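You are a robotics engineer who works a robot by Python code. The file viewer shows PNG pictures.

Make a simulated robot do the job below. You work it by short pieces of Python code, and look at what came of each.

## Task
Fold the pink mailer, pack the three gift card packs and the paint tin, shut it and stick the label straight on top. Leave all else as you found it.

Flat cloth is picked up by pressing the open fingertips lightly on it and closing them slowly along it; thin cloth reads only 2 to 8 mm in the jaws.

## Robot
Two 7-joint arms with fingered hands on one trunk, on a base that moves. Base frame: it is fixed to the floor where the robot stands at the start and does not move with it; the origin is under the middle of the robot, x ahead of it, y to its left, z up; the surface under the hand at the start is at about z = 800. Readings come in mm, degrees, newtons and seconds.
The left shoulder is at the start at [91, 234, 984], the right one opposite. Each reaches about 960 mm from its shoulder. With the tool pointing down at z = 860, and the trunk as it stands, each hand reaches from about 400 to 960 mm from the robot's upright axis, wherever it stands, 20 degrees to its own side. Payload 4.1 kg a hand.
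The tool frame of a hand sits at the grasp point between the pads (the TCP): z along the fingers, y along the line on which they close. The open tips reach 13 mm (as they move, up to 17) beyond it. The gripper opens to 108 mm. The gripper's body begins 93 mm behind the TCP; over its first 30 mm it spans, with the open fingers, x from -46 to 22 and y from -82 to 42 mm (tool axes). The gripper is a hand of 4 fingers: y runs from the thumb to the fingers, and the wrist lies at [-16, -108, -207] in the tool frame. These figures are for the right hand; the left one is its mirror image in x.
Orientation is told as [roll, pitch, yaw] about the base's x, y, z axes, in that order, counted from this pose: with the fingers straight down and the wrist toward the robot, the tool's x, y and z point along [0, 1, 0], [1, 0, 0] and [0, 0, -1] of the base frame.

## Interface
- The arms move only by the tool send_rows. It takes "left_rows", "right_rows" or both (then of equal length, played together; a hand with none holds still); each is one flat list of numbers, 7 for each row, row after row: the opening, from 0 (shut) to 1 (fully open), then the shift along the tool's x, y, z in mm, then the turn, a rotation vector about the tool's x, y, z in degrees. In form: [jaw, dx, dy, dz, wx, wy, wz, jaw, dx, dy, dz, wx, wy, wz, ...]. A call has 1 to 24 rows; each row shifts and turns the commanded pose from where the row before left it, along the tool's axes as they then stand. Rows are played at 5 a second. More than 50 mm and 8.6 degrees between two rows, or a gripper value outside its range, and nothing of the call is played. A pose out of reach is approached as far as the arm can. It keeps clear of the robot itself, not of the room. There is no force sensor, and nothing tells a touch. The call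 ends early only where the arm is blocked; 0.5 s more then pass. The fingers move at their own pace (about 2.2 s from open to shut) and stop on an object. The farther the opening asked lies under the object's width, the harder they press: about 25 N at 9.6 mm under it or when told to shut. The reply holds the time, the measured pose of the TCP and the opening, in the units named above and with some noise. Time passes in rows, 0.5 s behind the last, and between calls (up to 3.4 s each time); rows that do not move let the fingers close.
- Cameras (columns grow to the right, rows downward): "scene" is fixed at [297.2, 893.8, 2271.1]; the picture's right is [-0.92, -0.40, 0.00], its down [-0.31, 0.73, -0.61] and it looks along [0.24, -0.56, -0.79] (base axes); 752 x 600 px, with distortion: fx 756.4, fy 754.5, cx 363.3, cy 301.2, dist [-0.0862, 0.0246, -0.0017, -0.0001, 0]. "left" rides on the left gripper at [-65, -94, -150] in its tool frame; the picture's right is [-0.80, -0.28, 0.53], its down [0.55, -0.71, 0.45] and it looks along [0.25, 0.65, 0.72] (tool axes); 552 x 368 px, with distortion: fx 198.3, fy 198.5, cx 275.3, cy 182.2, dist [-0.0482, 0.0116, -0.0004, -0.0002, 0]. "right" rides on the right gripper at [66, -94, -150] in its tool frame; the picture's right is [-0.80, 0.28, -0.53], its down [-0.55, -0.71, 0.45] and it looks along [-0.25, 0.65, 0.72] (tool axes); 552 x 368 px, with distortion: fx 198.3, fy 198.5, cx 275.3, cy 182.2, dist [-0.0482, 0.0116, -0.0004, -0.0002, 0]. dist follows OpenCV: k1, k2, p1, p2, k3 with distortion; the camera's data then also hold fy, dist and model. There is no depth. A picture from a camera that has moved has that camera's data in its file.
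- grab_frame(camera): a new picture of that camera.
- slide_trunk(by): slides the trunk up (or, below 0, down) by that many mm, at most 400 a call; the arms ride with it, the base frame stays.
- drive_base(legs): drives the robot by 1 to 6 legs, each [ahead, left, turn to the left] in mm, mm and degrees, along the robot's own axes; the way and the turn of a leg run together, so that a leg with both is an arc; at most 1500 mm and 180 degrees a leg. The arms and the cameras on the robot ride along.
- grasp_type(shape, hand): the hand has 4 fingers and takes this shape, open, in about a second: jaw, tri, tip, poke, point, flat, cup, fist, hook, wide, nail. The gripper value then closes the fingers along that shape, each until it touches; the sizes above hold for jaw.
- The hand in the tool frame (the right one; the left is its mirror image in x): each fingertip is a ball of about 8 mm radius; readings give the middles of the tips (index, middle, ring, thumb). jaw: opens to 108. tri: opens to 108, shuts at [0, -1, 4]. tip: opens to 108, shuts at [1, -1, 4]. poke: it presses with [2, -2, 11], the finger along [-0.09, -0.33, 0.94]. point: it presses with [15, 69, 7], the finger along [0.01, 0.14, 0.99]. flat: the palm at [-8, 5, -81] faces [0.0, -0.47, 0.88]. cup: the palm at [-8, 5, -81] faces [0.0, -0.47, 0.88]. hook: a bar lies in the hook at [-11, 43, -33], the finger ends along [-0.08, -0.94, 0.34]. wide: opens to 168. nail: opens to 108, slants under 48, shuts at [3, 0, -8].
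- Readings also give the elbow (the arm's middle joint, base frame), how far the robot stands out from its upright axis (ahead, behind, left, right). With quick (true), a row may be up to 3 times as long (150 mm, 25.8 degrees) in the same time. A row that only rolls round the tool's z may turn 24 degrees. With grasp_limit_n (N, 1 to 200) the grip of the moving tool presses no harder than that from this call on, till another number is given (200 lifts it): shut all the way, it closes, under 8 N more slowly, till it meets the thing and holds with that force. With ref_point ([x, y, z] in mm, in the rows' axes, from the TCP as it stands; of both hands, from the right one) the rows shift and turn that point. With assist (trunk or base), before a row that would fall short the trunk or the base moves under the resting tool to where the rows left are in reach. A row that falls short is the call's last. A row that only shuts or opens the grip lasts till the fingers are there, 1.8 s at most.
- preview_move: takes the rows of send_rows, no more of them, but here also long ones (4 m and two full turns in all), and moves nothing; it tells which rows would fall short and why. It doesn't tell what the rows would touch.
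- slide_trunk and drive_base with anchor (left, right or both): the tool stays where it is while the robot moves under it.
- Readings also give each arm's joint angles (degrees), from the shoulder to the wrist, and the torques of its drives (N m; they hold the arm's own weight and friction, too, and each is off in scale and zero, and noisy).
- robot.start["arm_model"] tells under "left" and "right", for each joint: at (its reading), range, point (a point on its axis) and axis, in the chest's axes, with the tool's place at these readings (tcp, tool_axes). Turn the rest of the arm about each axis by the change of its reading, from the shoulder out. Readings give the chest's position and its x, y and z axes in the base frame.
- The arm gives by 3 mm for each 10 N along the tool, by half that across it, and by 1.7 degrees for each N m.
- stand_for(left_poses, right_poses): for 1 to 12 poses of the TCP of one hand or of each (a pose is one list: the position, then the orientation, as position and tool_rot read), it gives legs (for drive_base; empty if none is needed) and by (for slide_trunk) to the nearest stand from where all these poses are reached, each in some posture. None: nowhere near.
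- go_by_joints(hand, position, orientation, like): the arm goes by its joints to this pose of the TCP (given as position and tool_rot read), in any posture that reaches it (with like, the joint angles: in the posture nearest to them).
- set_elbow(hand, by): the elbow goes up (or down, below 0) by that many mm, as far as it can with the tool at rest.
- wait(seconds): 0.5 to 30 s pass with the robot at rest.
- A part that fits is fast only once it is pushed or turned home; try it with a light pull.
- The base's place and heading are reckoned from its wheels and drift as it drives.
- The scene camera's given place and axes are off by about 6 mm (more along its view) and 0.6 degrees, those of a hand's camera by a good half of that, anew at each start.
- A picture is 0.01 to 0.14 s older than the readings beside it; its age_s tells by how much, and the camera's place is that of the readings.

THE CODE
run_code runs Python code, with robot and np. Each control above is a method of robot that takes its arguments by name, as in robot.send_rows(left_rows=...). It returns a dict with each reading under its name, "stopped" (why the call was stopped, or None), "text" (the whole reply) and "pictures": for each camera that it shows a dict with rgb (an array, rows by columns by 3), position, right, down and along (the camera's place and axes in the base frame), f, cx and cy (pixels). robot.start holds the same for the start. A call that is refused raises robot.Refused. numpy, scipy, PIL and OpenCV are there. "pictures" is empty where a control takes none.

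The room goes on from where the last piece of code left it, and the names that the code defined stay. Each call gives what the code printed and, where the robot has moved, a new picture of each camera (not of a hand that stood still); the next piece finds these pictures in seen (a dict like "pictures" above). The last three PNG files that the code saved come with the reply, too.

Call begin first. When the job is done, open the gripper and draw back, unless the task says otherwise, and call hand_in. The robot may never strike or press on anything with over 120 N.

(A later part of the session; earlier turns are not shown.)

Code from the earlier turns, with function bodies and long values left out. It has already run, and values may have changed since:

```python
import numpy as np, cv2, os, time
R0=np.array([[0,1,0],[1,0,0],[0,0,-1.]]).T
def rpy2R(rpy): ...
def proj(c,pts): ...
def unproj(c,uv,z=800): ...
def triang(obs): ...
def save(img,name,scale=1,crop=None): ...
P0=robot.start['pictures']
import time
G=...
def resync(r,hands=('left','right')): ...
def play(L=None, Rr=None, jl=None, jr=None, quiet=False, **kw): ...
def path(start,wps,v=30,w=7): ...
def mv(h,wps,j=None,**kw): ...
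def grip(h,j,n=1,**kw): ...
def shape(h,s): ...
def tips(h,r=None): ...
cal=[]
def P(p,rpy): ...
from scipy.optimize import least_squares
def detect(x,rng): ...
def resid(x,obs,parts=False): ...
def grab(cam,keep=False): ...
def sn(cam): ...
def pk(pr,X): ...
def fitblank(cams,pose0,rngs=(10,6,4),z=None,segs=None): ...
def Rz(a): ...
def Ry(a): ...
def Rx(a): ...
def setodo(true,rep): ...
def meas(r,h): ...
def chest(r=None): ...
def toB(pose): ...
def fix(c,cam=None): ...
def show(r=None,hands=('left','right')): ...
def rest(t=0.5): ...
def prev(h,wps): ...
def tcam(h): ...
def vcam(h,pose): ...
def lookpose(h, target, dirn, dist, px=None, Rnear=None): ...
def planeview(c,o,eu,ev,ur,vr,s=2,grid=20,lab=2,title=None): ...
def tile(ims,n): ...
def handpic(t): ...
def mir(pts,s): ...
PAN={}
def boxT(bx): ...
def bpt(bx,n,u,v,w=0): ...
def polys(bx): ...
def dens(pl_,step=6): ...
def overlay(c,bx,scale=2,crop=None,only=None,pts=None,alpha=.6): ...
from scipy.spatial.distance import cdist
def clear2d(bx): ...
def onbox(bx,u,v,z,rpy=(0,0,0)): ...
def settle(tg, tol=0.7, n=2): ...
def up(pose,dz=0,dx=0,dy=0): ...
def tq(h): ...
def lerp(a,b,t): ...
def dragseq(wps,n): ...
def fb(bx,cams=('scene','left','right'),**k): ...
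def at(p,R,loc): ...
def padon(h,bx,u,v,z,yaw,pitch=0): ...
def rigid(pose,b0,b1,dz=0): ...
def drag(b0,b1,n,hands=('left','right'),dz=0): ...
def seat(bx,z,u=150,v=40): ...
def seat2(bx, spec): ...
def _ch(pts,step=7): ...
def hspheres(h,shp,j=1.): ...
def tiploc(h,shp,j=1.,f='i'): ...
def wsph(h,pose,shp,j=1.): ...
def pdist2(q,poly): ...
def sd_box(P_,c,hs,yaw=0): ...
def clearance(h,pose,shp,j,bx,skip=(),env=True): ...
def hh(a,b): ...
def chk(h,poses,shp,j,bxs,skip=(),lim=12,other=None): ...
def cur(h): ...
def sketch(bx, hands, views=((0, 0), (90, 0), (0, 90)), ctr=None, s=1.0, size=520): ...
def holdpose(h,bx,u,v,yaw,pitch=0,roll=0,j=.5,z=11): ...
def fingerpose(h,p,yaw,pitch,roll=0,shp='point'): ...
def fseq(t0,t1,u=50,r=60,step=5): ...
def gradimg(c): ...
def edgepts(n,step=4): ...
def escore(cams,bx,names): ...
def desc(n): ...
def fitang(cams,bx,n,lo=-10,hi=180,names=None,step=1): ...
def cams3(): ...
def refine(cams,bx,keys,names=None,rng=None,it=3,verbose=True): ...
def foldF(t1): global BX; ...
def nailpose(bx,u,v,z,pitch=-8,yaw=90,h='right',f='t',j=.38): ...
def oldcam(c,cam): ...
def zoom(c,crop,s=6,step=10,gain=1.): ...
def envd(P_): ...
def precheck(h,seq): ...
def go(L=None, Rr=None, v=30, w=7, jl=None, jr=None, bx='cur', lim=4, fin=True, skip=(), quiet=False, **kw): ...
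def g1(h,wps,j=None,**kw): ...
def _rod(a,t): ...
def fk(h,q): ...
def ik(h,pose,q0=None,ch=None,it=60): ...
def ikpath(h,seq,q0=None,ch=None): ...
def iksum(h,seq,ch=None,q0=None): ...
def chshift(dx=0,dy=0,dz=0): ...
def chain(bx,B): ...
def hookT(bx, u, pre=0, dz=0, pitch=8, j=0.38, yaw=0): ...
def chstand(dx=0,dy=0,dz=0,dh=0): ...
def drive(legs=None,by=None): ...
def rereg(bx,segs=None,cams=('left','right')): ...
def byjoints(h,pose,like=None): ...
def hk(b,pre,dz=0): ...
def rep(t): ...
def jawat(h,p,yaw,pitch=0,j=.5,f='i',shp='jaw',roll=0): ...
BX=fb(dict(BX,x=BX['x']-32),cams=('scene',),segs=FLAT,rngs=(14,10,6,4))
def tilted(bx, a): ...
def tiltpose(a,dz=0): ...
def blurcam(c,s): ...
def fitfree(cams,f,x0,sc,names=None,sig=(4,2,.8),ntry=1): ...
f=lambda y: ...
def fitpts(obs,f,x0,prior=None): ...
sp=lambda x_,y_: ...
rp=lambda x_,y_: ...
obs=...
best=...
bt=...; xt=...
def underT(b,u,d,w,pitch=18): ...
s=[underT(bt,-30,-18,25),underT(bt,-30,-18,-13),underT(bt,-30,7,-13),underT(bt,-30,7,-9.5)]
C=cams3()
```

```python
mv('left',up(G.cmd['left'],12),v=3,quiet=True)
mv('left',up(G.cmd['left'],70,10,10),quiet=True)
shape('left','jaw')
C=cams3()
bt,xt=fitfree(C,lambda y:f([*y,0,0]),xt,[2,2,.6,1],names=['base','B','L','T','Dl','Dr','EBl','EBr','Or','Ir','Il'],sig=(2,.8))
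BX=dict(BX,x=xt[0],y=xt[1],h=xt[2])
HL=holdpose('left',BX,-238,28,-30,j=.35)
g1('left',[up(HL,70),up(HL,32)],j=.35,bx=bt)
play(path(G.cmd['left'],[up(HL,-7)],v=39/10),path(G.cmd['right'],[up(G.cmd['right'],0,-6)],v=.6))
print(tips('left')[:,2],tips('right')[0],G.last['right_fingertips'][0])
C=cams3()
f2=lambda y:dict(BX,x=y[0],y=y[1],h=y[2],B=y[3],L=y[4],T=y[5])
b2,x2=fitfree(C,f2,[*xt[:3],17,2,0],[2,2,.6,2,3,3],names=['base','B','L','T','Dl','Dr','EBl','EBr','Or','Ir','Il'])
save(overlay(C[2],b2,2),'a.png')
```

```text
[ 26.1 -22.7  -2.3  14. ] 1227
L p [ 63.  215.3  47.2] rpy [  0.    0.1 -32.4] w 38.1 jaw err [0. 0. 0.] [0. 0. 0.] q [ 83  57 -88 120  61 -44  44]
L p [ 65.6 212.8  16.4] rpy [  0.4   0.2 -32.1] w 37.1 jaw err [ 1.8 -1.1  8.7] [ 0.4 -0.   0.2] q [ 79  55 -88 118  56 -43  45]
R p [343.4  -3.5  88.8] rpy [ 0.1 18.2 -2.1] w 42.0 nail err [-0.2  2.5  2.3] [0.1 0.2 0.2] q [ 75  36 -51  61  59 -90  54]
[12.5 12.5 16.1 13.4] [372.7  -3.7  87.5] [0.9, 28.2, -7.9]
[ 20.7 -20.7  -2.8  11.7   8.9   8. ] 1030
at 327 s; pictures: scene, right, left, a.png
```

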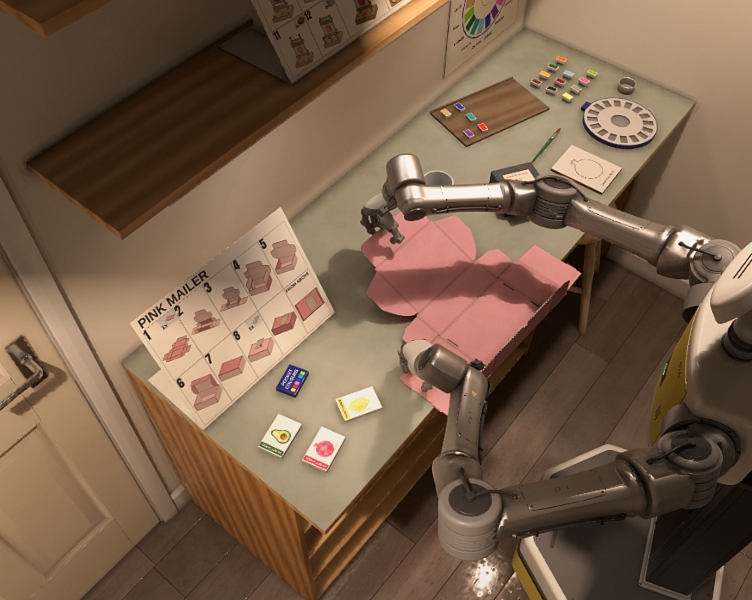

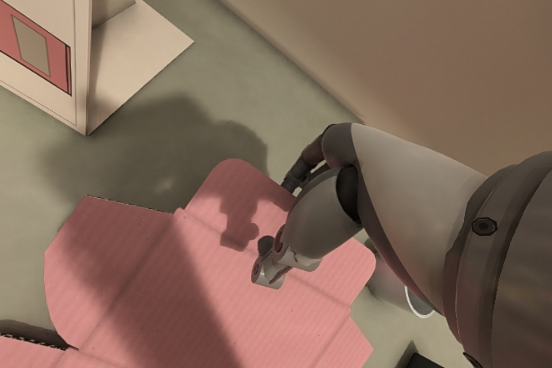

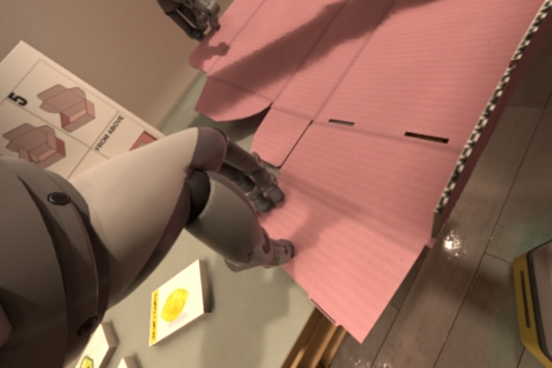

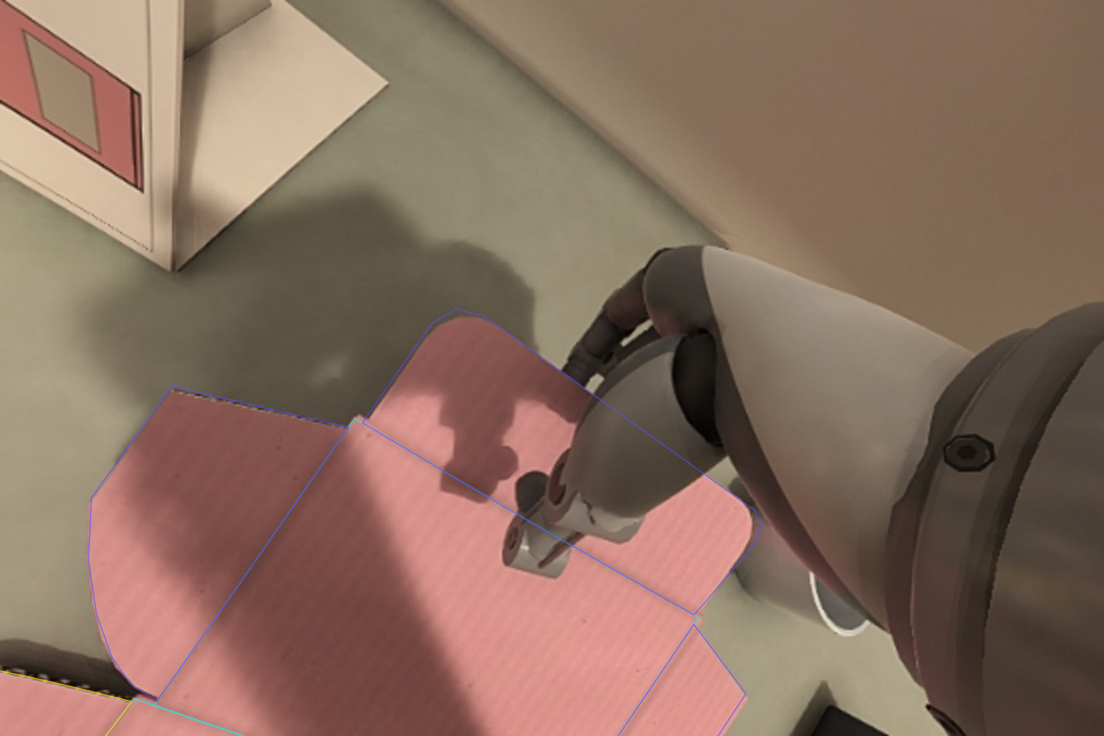

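```python
def inpanel(b,n,p):
    T_=boxT(b)[n]; return (np.array(p)-T_[:3,3])@T_[:3,:3]
print(inpanel(b2,'T',tips('right')[0]))
b3,x3=fitfree(C,lambda y:f2([*y,y[4]*.33]),[*x2[:4],10],[2,2,.6,2,3],names=['base','B','L','T','Dl','Dr','EBl','EBr','Or','Ir','Il'],sig=(2,.8)); print(inpanel(b3,'T',tips('right')[0]))
BX=dict(BX,x=x2[0],y=x2[1],h=x2[2])
Bs=[13,17,22,28,34,42,50,58,66,74,82,90]
bxs=[chain(BX,b) for b in Bs]
seq=[underT(b,-34,np.interp(b['B'],[12,30,60],[6,9,12]),-9.5,pitch=np.interp(b['B'],[12,40,70],[18,10,0])) for b in bxs]
print(chk('right',seq,'nail',.38,bxs,lim=20,other=cur('left')))
print(chk('left',[G.cmd['left']]*len(bxs),'jaw',.35,bxs,lim=20))
print(prev('right',seq))
```

```text
[-34.2 363.3 -13.1]
[ 20.7 -20.7  -2.8  11.7   8.9] 1045
[-34.2 364.2  -7.5]
{'T': (0.7, 'iT', 0)}
{'Il': (-5.6, 'mT', 0), 'table': (-3.0, 'mT', 0), 'Rl': (8.6, 'iT', 0), 'EBl': (12.7, 'i', 11), 'Ol': (15.1, 'iT', 0)}
every row is in reach
at 327 s; pictures: scene
```

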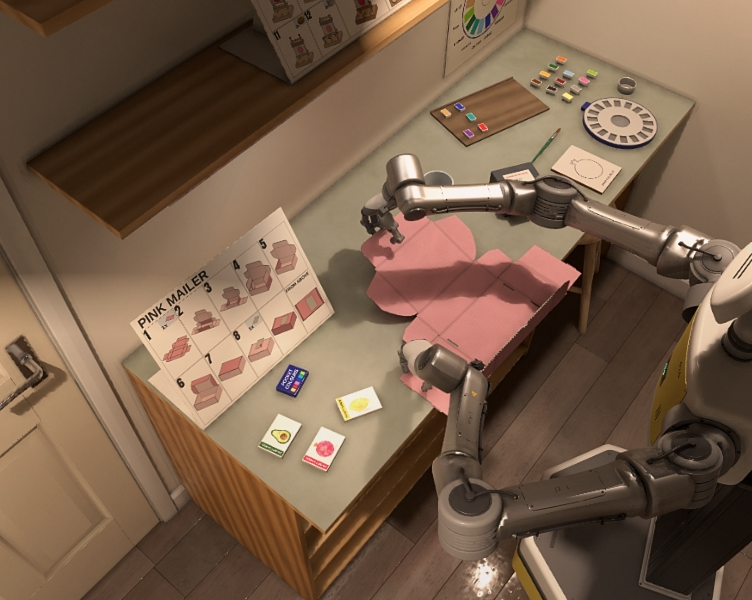

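```python
seq=[underT(b,-34,np.interp(b['B'],[12,30,60],[8,10,12]),-9.5,pitch=np.interp(b['B'],[12,40,70],[18,10,0])) for b in bxs]
mv('right',seq,v=32,quiet=True)
Ca=cams3(); tA=tips('right')[0]
bk=[dict(BX,B=90-33*k,L=27-25*k,T=8.5*(1-k)) for k in (.25,.5,.75,1,1.12)]
mv('right',[underT(b,-34,11,-9.5,pitch=0+8*i/4) for i,b in enumerate(bk)],v=32,quiet=True)
Cb=cams3()
ba,xa=fitfree(Ca,lambda y:f2([*y,y[4]*.33]),[*x2[:3],88,27],[2,2,.6,2,3],names=['base','B','L','T','Dl','Dr','EBl','EBr','Or','Ir','Il'])
save(np.hstack([overlay(Ca[0],ba,2,(330,130,650,430)),overlay(Cb[0],bk[-2],2,(330,130,650,430))]),'a.png')
```

```text
[ 20.1 -21.8  -3.6  96.4  20. ] 1247
at 335 s; pictures: scene, right, a.png
```

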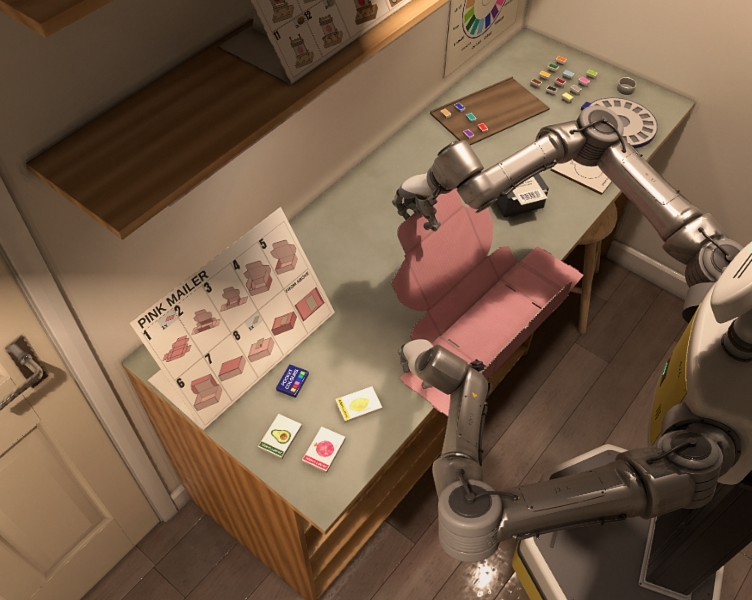

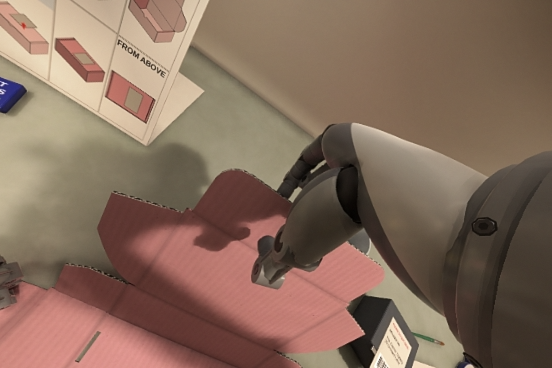

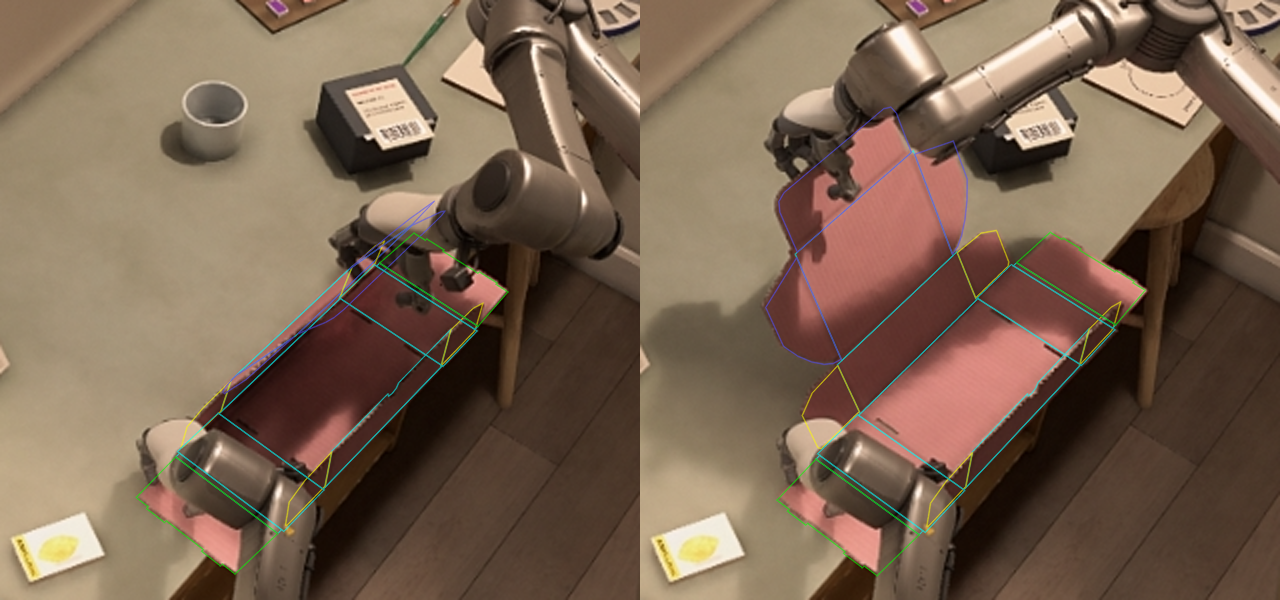

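```python
mv('right',[up(G.cmd['right'],0,12),up(G.cmd['right'],50,25)],v=12,quiet=True)
mv('right',up(G.cmd['right'],10,0,-120),quiet=True); rest(1)
C=cams3()
BX,x2=fitfree(C,f2,[*xa[:3],57,2,0],[2,2,.6,2,3,3],names=['base','B','L','T','Dl','Dr','EBl','EBr','Or','Ir','Il'])
save(overlay(C[2],BX,2),'a.png')
```

```text
[ 17.  -19.7  -3.9  51.5   4.2   2.8] 1239
at 340 s; pictures: scene, right, a.png
```

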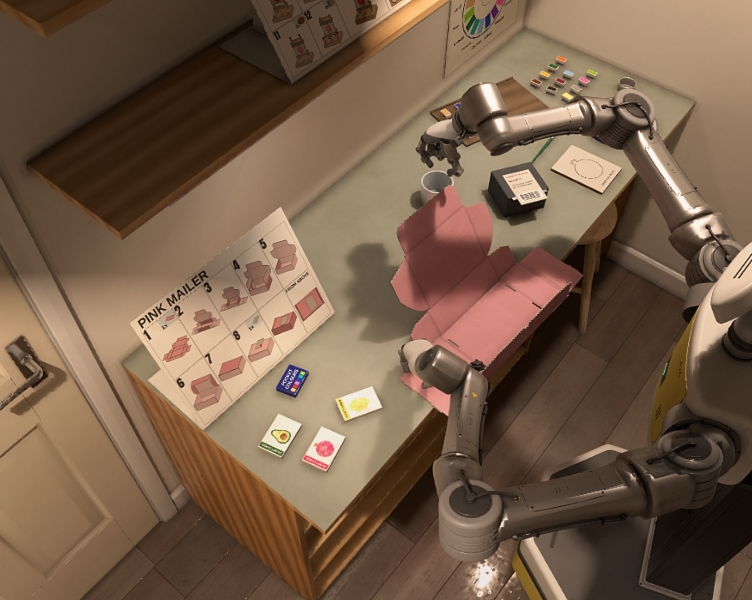

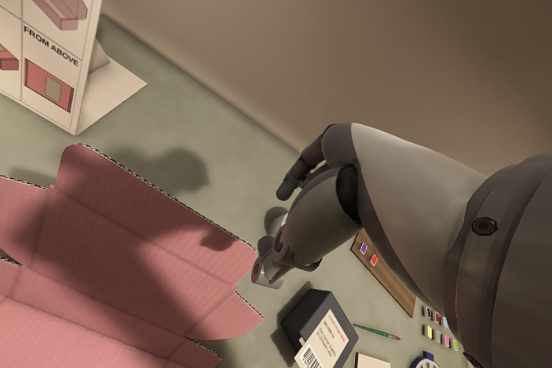

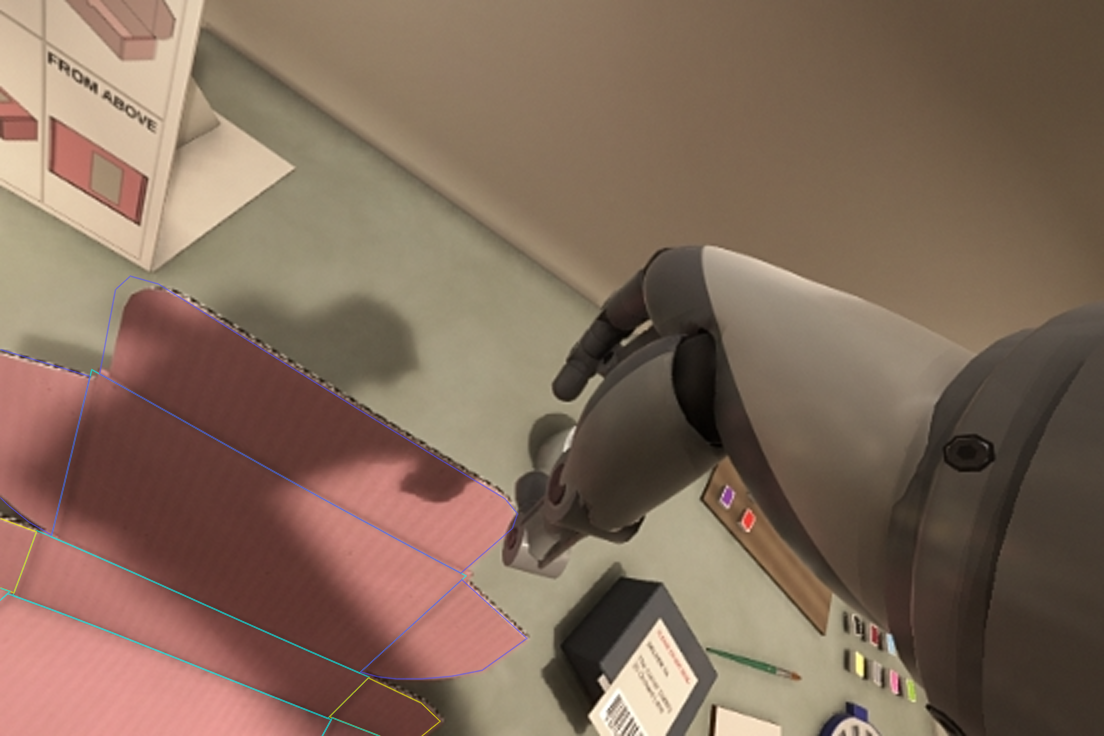

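```python
mv('left',up(G.cmd['left'],25),v=6,quiet=True)
g1('right',P([180,-300,250],[0,0,25]),fin=False,quiet=True)
g1('left',[up(G.cmd['left'],95),P([-30,120,130],[0,0,-15])],fin=False,quiet=True)
C=cams3()
NM=['base','F','EFr','EFl','B','L','T','Dl','Dr','EBl','EBr','Or','Ir','Il']
f3=lambda y:dict(BX,x=y[0],y=y[1],h=y[2],F=y[3],B=y[4],L=y[5])
BX,x3=fitfree(C,f3,[BX[k] for k in ('x','y','h','F','B','L')],[2,2,.6,2,2,3],names=NM,sig=(2,.8))
def wallpinch(bx,u,r,pitch=0):
    return (bpt(bx,'F',u,-76.7-r),Rz(bx['h'])@rpy2R([0,pitch,0]))
pp=wallpinch(BX,-20,30)
print(chk('left',[up(pp,80),pp],'jaw',.3,BX,lim=20),prev('left',[up(pp,90),pp,up(pp,0,70)]))
```

```text
[ 16.9 -19.1  -3.6  93.5  51.5   4.1] 1885
{'F': (14.2, 'tT', 1), 'base': (17.4, 'mT', 1)} every row is in reach
at 347 s; pictures: scene, right, left
```

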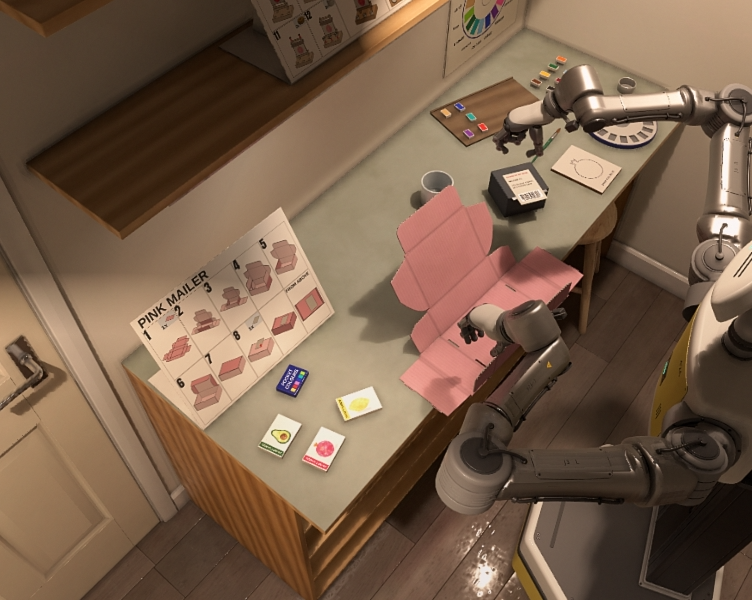

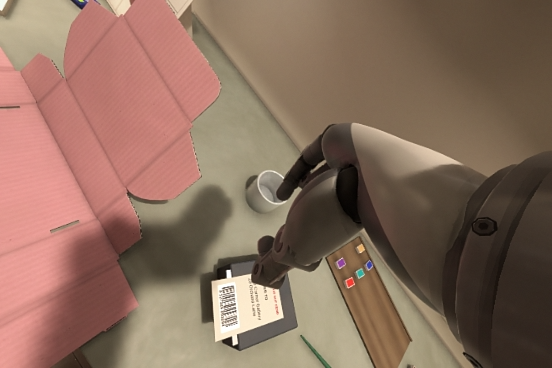

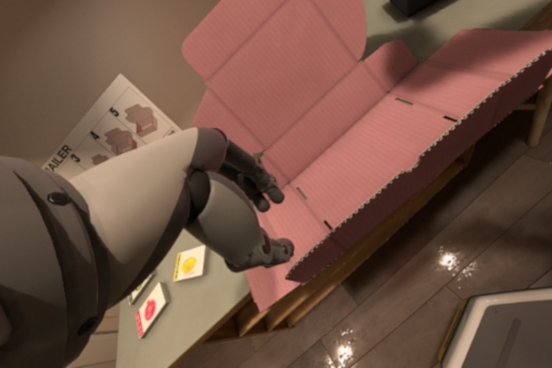

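```python
g1('left',[up(pp,100),pp],j=.3)
grip('left',0.0,grasp_limit_n=6); print(G.last['left_fingertips'])
tg=dict(BX,x=87,y=-10,h=0)
drag(BX,tg,10,hands=('left',))
grip('left',.3,grasp_limit_n=200)
mv('left',up(G.cmd['left'],95),quiet=True)
C=cams3(); BX=tg
BX,x3=fitfree(C,f3,[BX[k] for k in ('x','y','h','F','B','L')],[2,2,.6,2,2,3],names=NM)
save(overlay(C[0],BX,3,(320,150,600,430)),'a.png')
```

```text
L p [-56.6   6.2  30.9] rpy [ 0.2 -0.1 -3.3] w 34.2 jaw err [0. 0. 0.] [0. 0. 0.] q [ 90  26 -95 136  41 -87 115]
L p [-56.4   6.1  30.8] rpy [ 0.2 -0.1 -3.3] w 1.0 jaw err [ 0.2 -0.  -0.1] [0. 0. 0.] q [ 90  26 -95 136  41 -87 115]
[[-8.3, 3.7, 3.7], [10.2, 4.7, 3.7], [26.1, 5.7, 0.0], [-0.7, -11.3, 3.1]]
L p [13.8 12.7 29.7] rpy [-0.2  0.1  0.3] w 0.0 jaw err [ 1.7  2.  -1.2] [-0.4  0.2  0. ] q [ 92  27 -93 124  45 -80 109]
L p [13.8 12.6 29.7] rpy [-0.2  0.1  0.4] w 31.2 jaw err [ 1.8  2.  -1.2] [-0.4  0.2  0.1] q [ 92  27 -93 124  45 -80 109]
[ 84.1 -10.7  -0.9  95.5  52.1   4.4] 2039
at 358 s; pictures: scene, left, a.png
```

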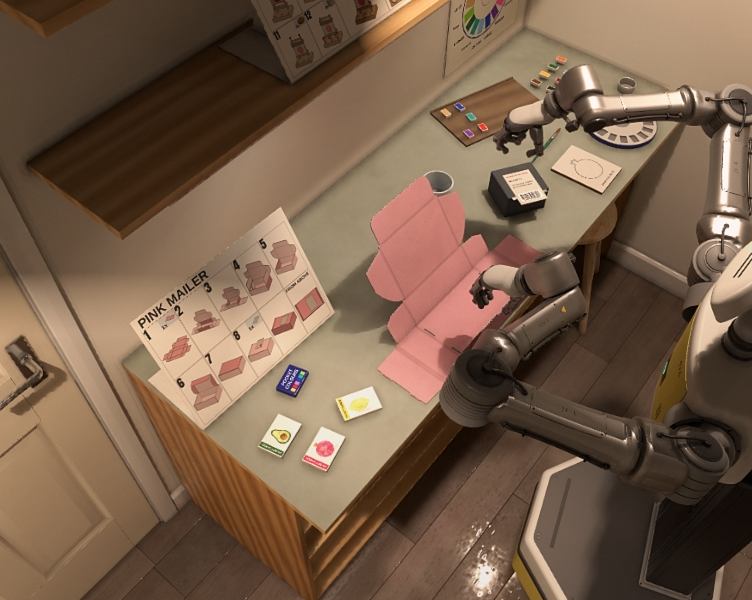

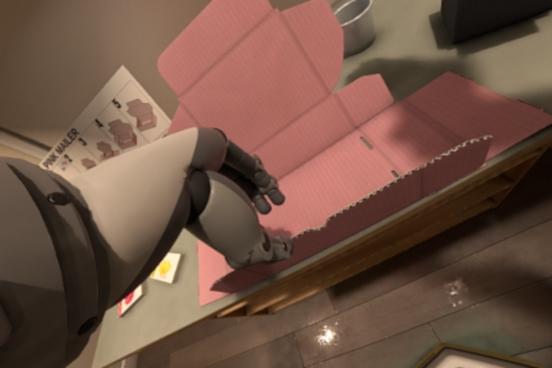

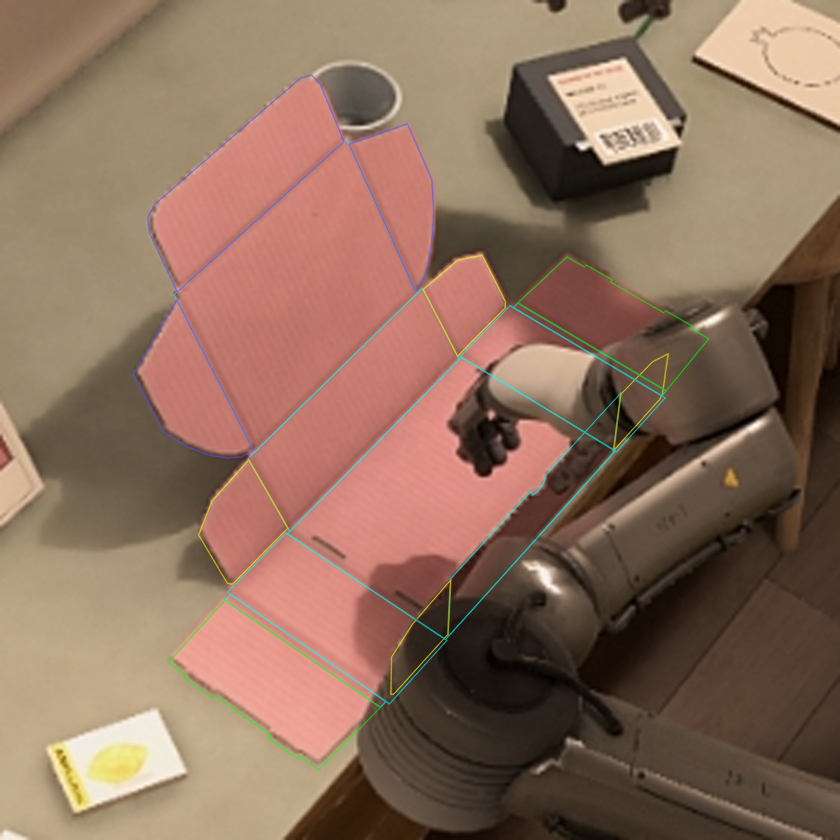

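```python
lib7=r'''
def sdist(S_,bx,skip=()):
    # distance of spheres to panels and surroundings: dict name -> array
    out={}
    for n,T_ in boxT(bx).items():
        if n in skip: continue
        q=(S_[:,:3]-T_[:3,3])@T_[:3,:3]
        out[n]=np.hypot(pdist2(q[:,:2],PAN[n][3]),q[:,2])-1.5-S_[:,3]
    for n,d in envd(S_[:,:3]).items():
        if n not in skip: out[n]=d-S_[:,3]
    return out
def armsph(pts):
    return _ch([(*pts[1],60),(*pts[3],62),(*pts[4],50),(*pts[5],55)],35)
def score(h,seq,bxs,shp,j,touch,other=None,q0=None,ch=None,cap=25,doik=True,tipok=14):
    # touch: {panel:(finger labels)}; spheres within tipok of that fingertip are ignored for that panel
    S0,lab=hspheres(h,shp,j) if np.isscalar(j) else (None,None); worst=(cap,'')
    for i,(po,b) in enumerate(zip(seq,bxs)):
        if not np.isscalar(j): S0,lab=hspheres(h,shp,j[i])
        S_=np.c_[po[0]+S0[:,:3]@po[1].T,S0[:,3]]
        for n,d in sdist(S_,b).items():
            if n in touch:
                d=d.copy()
                for f_ in touch[n]:
                    t=S0[lab==f_+'T'][-1,:3]; dd=np.linalg.norm(S0[:,:3]-t,axis=1); m=np.char.startswith(lab,f_)
                    d[m]=np.where(dd[m]<tipok,99,d[m]*np.maximum(1,45/np.maximum(dd[m],1)))
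            k=d.argmin()
            if d[k]<worst[0]: worst=(float(d[k]),'%s-%s@%d'%(n,lab[k],i))
        if other is not None:
            o=other[i] if isinstance(other,list) else other; B_,lb=wsph(*o); D=cdist(S_[:,:3],B_[:,:3])-S_[:,3:4]-B_[:,3]
            if D.min()-10<worst[0]: worst=(float(D.min()-10),'hand@%d'%i)
    if doik and worst[0]>-3:
        o=ikpath(h,seq,q0,ch)
        for i,(q,e,m,pts) in enumerate(o):
            if e>1.5: worst=min(worst,(-e,'ik@%d'%i))
            worst=min(worst,(m*1.2,'lim@%d'%i))
            for n,d in sdist(armsph(pts),bxs[i]).items(): worst=min(worst,(float(d.min()),'arm-%s@%d'%(n,i)))
    elif doik: worst=(worst[0]-100,worst[1])
    return worst
def search(fn,lo,hi,n=150,it=80,seed=0,show_=3,x0=None):
    rg=np.random.default_rng(seed); lo=np.array(lo,float);hi=np.array(hi,float)
    X=lo+(hi-lo)*rg.random((n,len(lo)))
    if x0 is not None: X[0]=x0
    R_=sorted([(fn(x_),x_) for x_ in X],key=lambda t:-t[0][0])[:show_]; out=[]
    for s,x_ in R_:
        for k in range(it):
            y=np.clip(x_+(hi-lo)*rg.normal(size=len(lo))*.08*(1-k/it*.8),lo,hi); t=fn(y)
            if t[0]>s[0]: s,x_=t,y
        out.append((s,x_)); print('%.1f %s'%s,x_)
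    return max(out,key=lambda t:t[0][0])[1]
def ori(yaw,pitch,spin=0):
    return Rz(yaw)@rpy2R([0,pitch,0])@Rz(spin)
def ypr(yaw,pitch,roll=0): return Rz(yaw)@Ry(pitch)@Rx(roll)@R0
'''
open('lib7.py','w').write(lib7); exec(lib7)
QS={'left':[60,45,-50,115,55,-75,30],'right':[60,55,-50,110,55,-75,30]}
t0=time.time()
bxs=[dict(BX,B=b,L=6) for b in (48,70,92,115)]
def hl(y): return holdpose('left',BX,y[0],y[1],y[2],j=.3)
yH=search(lambda y:score('left',[hl(y)]*2,[bxs[0],bxs[-1]],'jaw',.3,{'base':'imrt','table':'imrt'},q0=QS['left'],cap=18,tipok=30),[0,-35,-70],[70,0,-10],n=30,it=20,show_=2)
HL=hl(yH)
def pushB(y,b):
    t=(b['B']-48)/67
    return at(bpt(b,'B',y[6],76.7+y[7],-9.5),ypr(*(y[:3]*(1-t)+y[3:6]*t)),tiploc('right','point'))
yB=search(lambda y:score('right',[pushB(y,b) for b in bxs],bxs,'point',1,{'B':'i','L':'i'},other=('left',HL,'jaw',.3),q0=QS['right'],cap=20),[70,-70,-60,70,-70,-60,80,55],[140,0,60,140,0,60,105,75],n=200,it=120)
print(time.time()-t0)
```

```text
-107.5 L-body@1 [ 24.5 -28.  -41.1]
-106.8 T-body@1 [ 33.4 -29.2 -43.4]
1.7 Dr-iT@0 [ 71.6 -11.6  47.6 135.2  -4.8   3.7 101.2  73.6]
-10.9 ik@0 [107.7   0.   28.4  92.5 -12.1  -2.2  80.   74.3]
4.0 Dr-tT@0 [ 72.4 -11.   46.4  92.4  -4.3  53.   93.1  73.2]
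27.21984577178955
at 358 s; pictures: none, as the robot has not moved
```

```python
bxs=[dict(BX,B=b,L=6+6*(b>60)) for b in (48,70,92,114)]
def flathold(h,bx,u,v,yaw,pitch,z=9.6,roll=0):
    p=bpt(bx,'base',u,v); p[2]=z
    return at(p,ypr(bx['h']+yaw,pitch,roll),tiploc(h,'flat',1,'m'))
def hl(y): return flathold('left',BX,*y)
yH=search(lambda y:score('left',[hl(y),up(hl(y),-8)],[bxs[0],bxs[-1]],'flat',1,{'base':'imrt','table':'imrt'},q0=QS['left'],cap=18,tipok=50),[20,0,-60,0],[80,45,0,25],n=40,it=30,show_=2)
HL=hl(yH)
def backpt(b,u,r,w=-9.5):
    return bpt(b,'B' if r<73 else 'L',u,76.7+r,w)
def pushB(y,b,w=-9.5):
    t=(b['B']-48)/66
    return at(backpt(b,y[6],y[7]*(1-t)+y[8]*t,w),ypr(*(y[:3]*(1-t)+y[3:6]*t)),tiploc('right','point'))
yB=search(lambda y:score('right',[pushB(y,b) for b in bxs],bxs,'point',1,{'B':'i','L':'i','Dr':'i','EBr':'i'},other=('left',HL,'flat',1),q0=QS['right'],cap=20),[60,-70,-60,70,-70,-60,70,70,60],[140,10,60,140,10,60,95,170,95],n=250,it=150)
```

```text
-6.4 arm-T@1 [58.8 44.6 -2.  12.4]
-109.0 F-t@1 [ 39.8   6.8 -13.6   6.2]
6.3 L-i@0 [ 71.2 -22.7  45.1 113.9 -31.5  -2.3  73.8 164.3  84.8]
3.4 lim@0 [ 91.9  -5.1  36.2 104.9 -16.3  25.6  73.7  74.9  61. ]
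5.1 Dr-i@0 [ 78.6 -14.4  41.2 103.3   6.1  23.5  89.  124.8  74.4]
at 358 s; pictures: none, as the robot has not moved
```

```python
bxs=[dict(BX,B=b,L=6+5*(b>60)) for b in (48,68,88,108)]
yH=search(lambda y:score('left',[hl(y),up(hl(y),-8)],[bxs[0],bxs[-1]],'flat',1,{'base':'imrt','table':'imrt'},q0=QS['left'],cap=18,tipok=50),[20,-35,-95,-10],[80,45,-20,25],n=80,it=40,show_=2)
def hl2(y): return holdpose('left',BX,y[0],y[1],y[2],j=.3)
yH2=search(lambda y:score('left',[hl2(y)]*2,[bxs[0],bxs[-1]],'jaw',.3,{'base':'imrt','table':'imrt'},q0=QS['left'],cap=18,tipok=30),[0,-40,-70],[70,0,-10],n=30,it=20,show_=2)
print(G.last['left_joint angles'],G.last['right_joint angles'])
def pushB(y,b,w=-9.5):
    t=(b['B']-48)/60
    return at(backpt(b,y[6],y[7]*(1-t)+y[8]*t,w),ypr(*(y[:3]*(1-t)+y[3:6]*t)),tiploc('right','point'))
HL=hl(yH)
yB=search(lambda y:score('right',[pushB(y,b) for b in bxs],bxs,'point',1,{'B':'i','L':'i'},other=('left',HL,'flat',1),q0=QS['right'],cap=20),[60,-70,-60,70,-70,-60,60,70,60],[140,10,70,140,10,70,90,190,95],n=100,it=250,x0=yB,show_=2)
save(np.vstack([sketch(bxs[i],[('left',HL,'flat',1),('right',pushB(yB,bxs[i]),'point',1)],ctr=[120,-60,120],s=.8) for i in (0,3)]),'a.png')
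```

```text
2.3 F-t@1 [ 57.7  45.  -22.   14.7]
4.8 arm-Dl@1 [ 24.7  21.4 -63.7   5.5]
-2.0 L-r@1 [  7.1 -14.4 -12.1]
-4.6 arm-T@1 [ 33.3 -23.4 -42.5]
[99.7, 30.5, -84.6, 126.7, 58.0, -82.3, 105.5] [82.1, 104.8, -68.2, 118.0, 93.7, -59.9, 29.5]
6.7 mug-body@0 [ 69.8 -23.   47.1 113.  -31.7  -3.3  74.1 161.8  83.8]
4.8 Dr-i@0 [ 69.3 -20.7  48.  130.3   9.5  21.   89.1 155.2  60. ]
at 358 s; pictures: a.png
```

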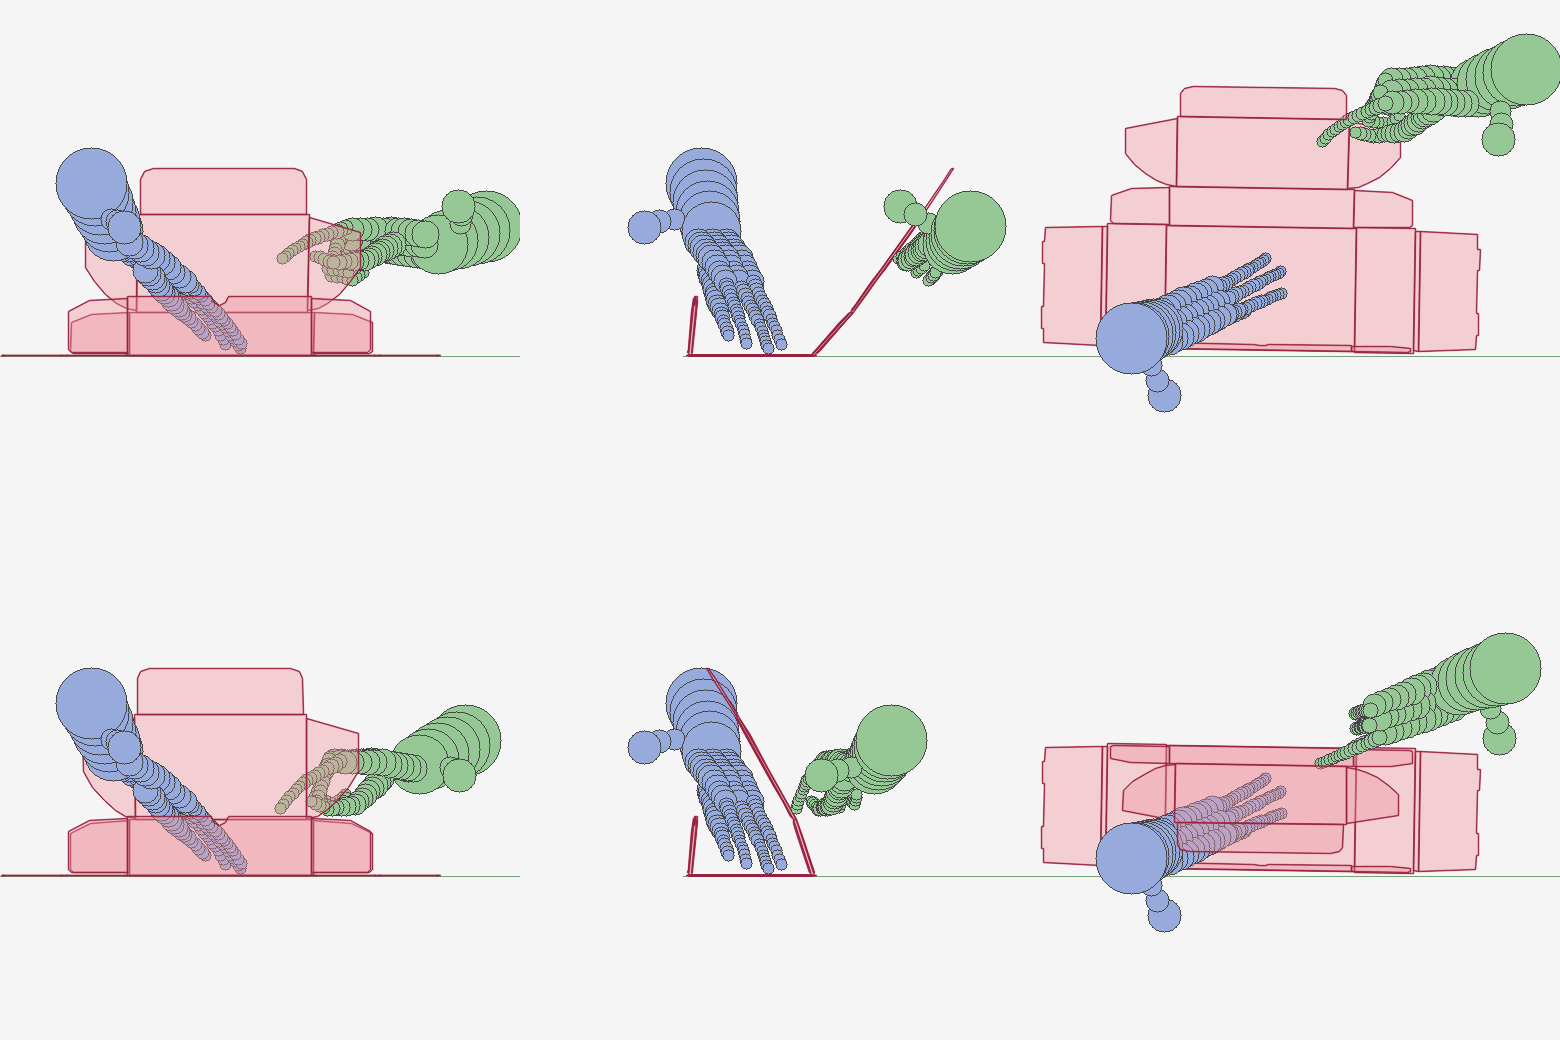

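```python
cS=grab('scene')
cA=oldcam(P0['scene'],'scene'); cB=oldcam(cal[9],'right')
save(np.hstack([zoom(cA,(410,160,470,220),8),zoom(cB,(265,100,325,160),8)]),'a.png')
```

```text
at 358 s; pictures: a.png
```

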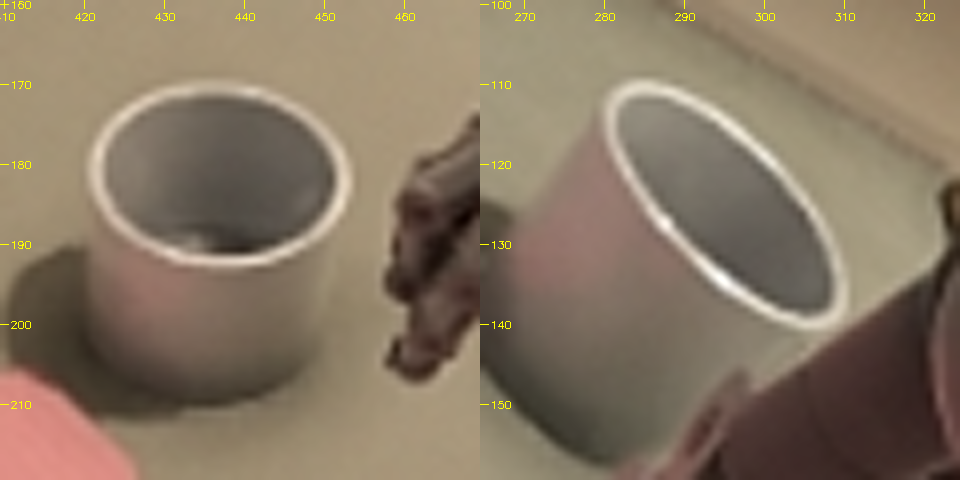

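```python
pm,e=triang([(cA,(437,181.3)),(cB,(295.2,124.7))]); print(pm,e, np.linalg.norm(unproj(cA,[453.5,181.3],pm[2])-pm))
MUG=pm
def envd(P_):
    d={'table':sd_box(P_,np.array([310,-200,-401.]),np.array([310,900,400.]))}
    r=np.hypot(P_[:,0]-MUG[0],P_[:,1]-MUG[1])-43; z=P_[:,2]-MUG[2]-2; d['mug']=np.hypot(np.maximum(r,0),np.maximum(z,0))+np.minimum(np.maximum(r,z),0)
    d['printer']=sd_box(P_,np.array([208,-404,39.]),np.array([57,58,40.]),-33.5)
    d['label']=sd_box(P_,np.array([184,-390,78.]),np.array([60,40,2.]),-33.5)
    d['sheet']=sd_box(P_,np.array([445,402,140.]),np.array([102,212,140.]))
    d['wall']=618-P_[:,0]
    if not getattr(G,'packed',False): d['packs']=sd_box(P_,np.array([200,435,7.]),np.array([120,138,8.]))
    return d
yH=search(lambda y:score('left',[hl(y),up(hl(y),-12)],[bxs[0],bxs[-1]],'flat',1,{'base':'imrt','table':'imrt'},q0=QS['left'],cap=18,tipok=60),[-20,-10,-85,-10],[30,30,-50,12],n=40,it=50,show_=1,x0=yH)
HL=hl(yH)
yB=np.array([69.8,-23,47,113,-31.7,-3.3,74,175,84])
fine=[dict(BX,B=b,L=6+5*min(1,(b-48)/20)) for b in np.arange(48,108.1,4)]
seq=[pushB(yB,b) for b in fine]
print(chk('right',seq,'point',1,fine,lim=25,other=('left',HL,'flat',1)))
print(iksum('right',seq,q0=QS['right']))
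```

```text
[ 377.5 -266.5   67.2] [1.0, 1.0] 44.52357774149547
16.8 Dl-body@1 [ -0.1  15.6 -77.9  -6.6]
{'L': (0.7, 'iT', 0), 'B': (5.8, 'iT', 15), 'Dr': (7.4, 't', 0), 'T': (13.0, 'i', 0), 'EBr': (23.3, 'tT', 15)}
('ikerr 3 margin 3', [66, 40, 5, 23, 97, -112, -44], [38, 53, -12, 80, 125, -90, -71])
at 358 s; pictures: none, as the robot has not moved
```

```python
bxs=[dict(BX,B=b,L=6+5*(b>60)) for b in (48,68,88,108)]
yB=search(lambda y:score('right',[pushB(y,b) for b in bxs],bxs,'point',1,{'B':'i','L':'i'},other=('left',HL,'flat',1),q0=QS['right'],cap=20,tipok=20),[50,-70,-60,70,-70,-60,60,70,60],[140,10,70,140,10,70,92,190,95],n=60,it=300,x0=yB,show_=2)
seq=[pushB(yB,b) for b in fine]
print(chk('right',seq,'point',1,fine,lim=25,other=('left',HL,'flat',1)))
print(iksum('right',seq,q0=QS['right']))
pre0=pushB(yB,fine[0],w=-22)
appr=[P([260,-330,230],[10,-15,50]),up(pre0,50,25,-110),up(pre0,5,5,-40),pre0]
print(prev('right',appr+seq[::2]))
```

```text
7.3 Dr-t@0 [ 63.6 -27.4  53.1 107.9 -30.9  19.   77.9 169.   89.2]
7.1 Dr-t@0 [ 73.3 -16.9  48.4 114.8 -27.4   3.6  83.1 112.   70.4]
{'L': (0.7, 'iT', 0), 'Dr': (8.0, 't', 0), 'B': (10.0, 'iT', 15), 'mug': (14.8, 'body', 0), 'T': (24.1, 'i', 0)}
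('ikerr 0 margin 12', [60, 44, -14, 29, 124, -103, -41], [51, 53, -29, 63, 135, -101, -66])
right hand would fall short: row 2, 3, 4 (row 2: the arm is stretched; short by 42.0 mm and 16.0 degrees; another posture of the arm reaches the last pose; with assist the robot looks for a place from which the rows are in reach)
at 358 s; pictures: scene
```

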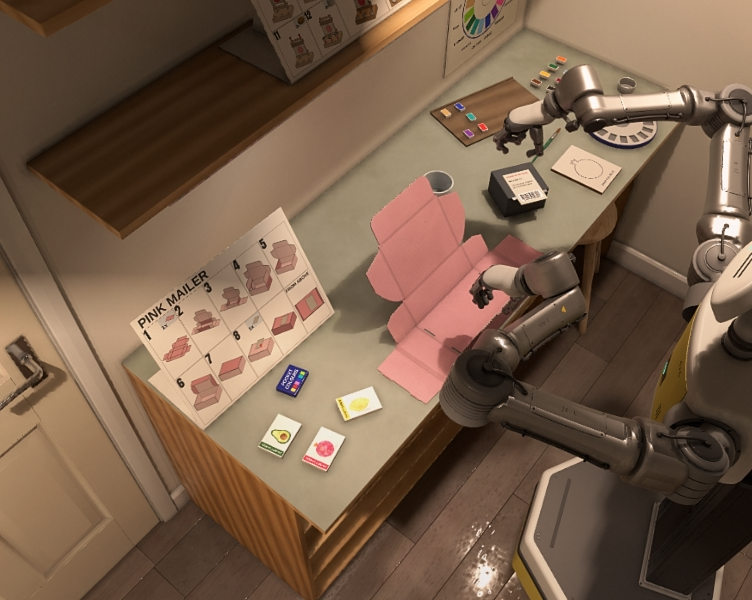

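```python
go(L=P([-20,120,150],[0,-5,-40]),Rr=P([160,-360,250],[0,-5,30]),fin=False,quiet=True)
drive([[67,-21,0]])
def rereg2(bx,names=None):
    names=names or NM
    f=lambda y:dict(bx,x=y[0],y=y[1],h=y[2]); x0=[bx['x'],bx['y'],bx['h']]
    ba,a=fitfree([grab('scene')],f,x0,[2,2,.6],names=names,sig=(2,.8))
    bb,b=fitfree([grab('left'),grab('right')],f,a,[2,2,.6],names=names,sig=(3,1.5,.8))
    dR=Rz(b[2]-a[2]); t=np.r_[b[:2],0]-dR@np.r_[a[:2],0]
    if np.abs(b-a).max()<6:
        o,Rw=G.W; G.W=(o+Rw@t,Rw@dR); resync(G.last)
    else: print('not applied')
    return ba
BX=rereg2(BX)
shape('left','flat'); shape('right','point')
HL=hl(yH)
g1('left',[up(HL,100,0,30),up(HL,14)])
mv('left',up(HL,-11),v=8); print(tips('left')[:,2])
fine=[dict(BX,B=b,L=6+5*min(1,(b-48)/20)) for b in np.arange(48,108.1,4)]; seq=[pushB(yB,b) for b in fine]
pre0=pushB(yB,fine[0],w=-20)
appr=[P([280,-330,230],[15,-15,50]),up(pre0,45,25,-110),up(pre0,5,8,-40),pre0]
print(prev('right',appr+seq[::2])); print(chk('right',path(G.cmd['right'],appr),'point',1,BX,lim=25))
```

```text
None [-7.1, -59.0, 1.5]
chest [-430.2  -27.6  275.6] 17.463089807828194
[ 84.1 -11.3  -0.8] 761
[ 84.7 -12.1  -0.9] 1254
L p [66.4 96.9 -9.8] rpy [ -0.3  -6.5 -78.7] w 103.5 flat err [0. 0. 0.] [0. 0. 0.] q [ 85  47 -93 118  96 -27 -16]
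L p [ 66.1  94.2 -30.5] rpy [  0.2  -8.  -78.5] w 103.5 flat err [ 0.  -1.7  5. ] [-1.3 -0.5  0.3] q [ 83  46 -94 118  93 -25 -16]
[10.8  8.1  9.6 12.2]
every row is in reach
{'mug': (7.5, 'body', 16), 'L': (20.6, 'iT', 16), 'Dr': (20.8, 'iT', 12)}
at 370 s; pictures: scene, right, left
```

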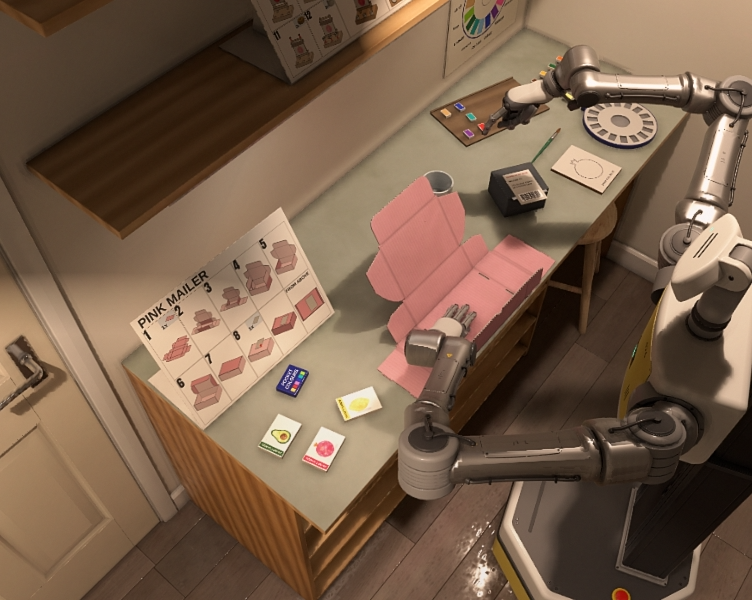

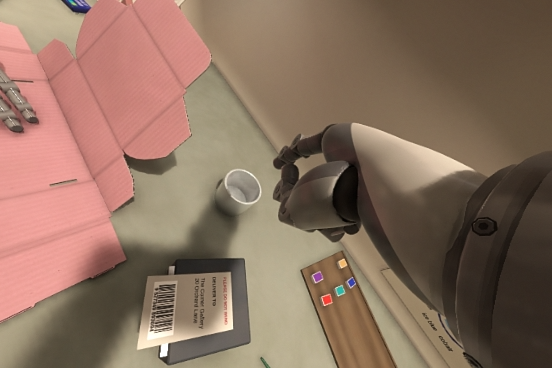

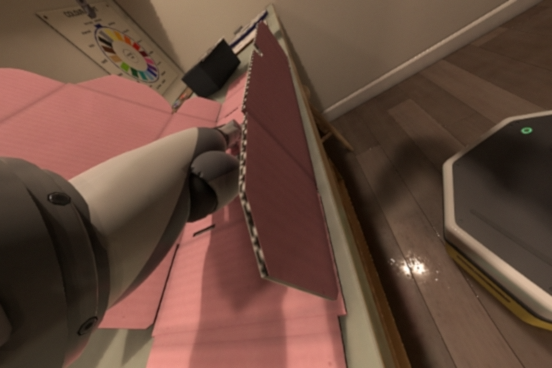

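```python
yB[7]=198
fine=[dict(BX,B=b,L=5+6*min(1,(b-51)/20)) for b in np.linspace(51,108,16)]; seq=[pushB(yB,b) for b in fine]
pre0=pushB(yB,fine[0],w=-19)
appr=[P([280,-330,240],[15,-15,50]),up(pre0,45,25,-110),up(pre0,8,10,-40),pre0]
print(chk('right',path(G.cmd['right'],appr),'point',1,BX,lim=30)); print(chk('right',seq,'point',1,fine,lim=30,other=cur('left')))
g1('right',appr,v=25)
print(prev('right',seq))
```

```text
{'L': (12.6, 'iT', 16), 'Dr': (16.6, 'iT', 15), 'T': (21.9, 'i', 16)}
{'L': (0.7, 'iT', 0), 'Dr': (8.8, 't', 0), 'B': (10.0, 'iT', 15), 'T': (10.5, 'i', 0), 'EBr': (27.7, 'tT', 15)}
R p [ 272.8 -145.6  103.2] rpy [ 51.2 -27.7  65.7] w 103.6 point err [0. 0. 0.] [0. 0. 0.] q [ 47  58 -25  62 144 -88 -35]
every row is in reach
at 375 s; pictures: scene, right
```

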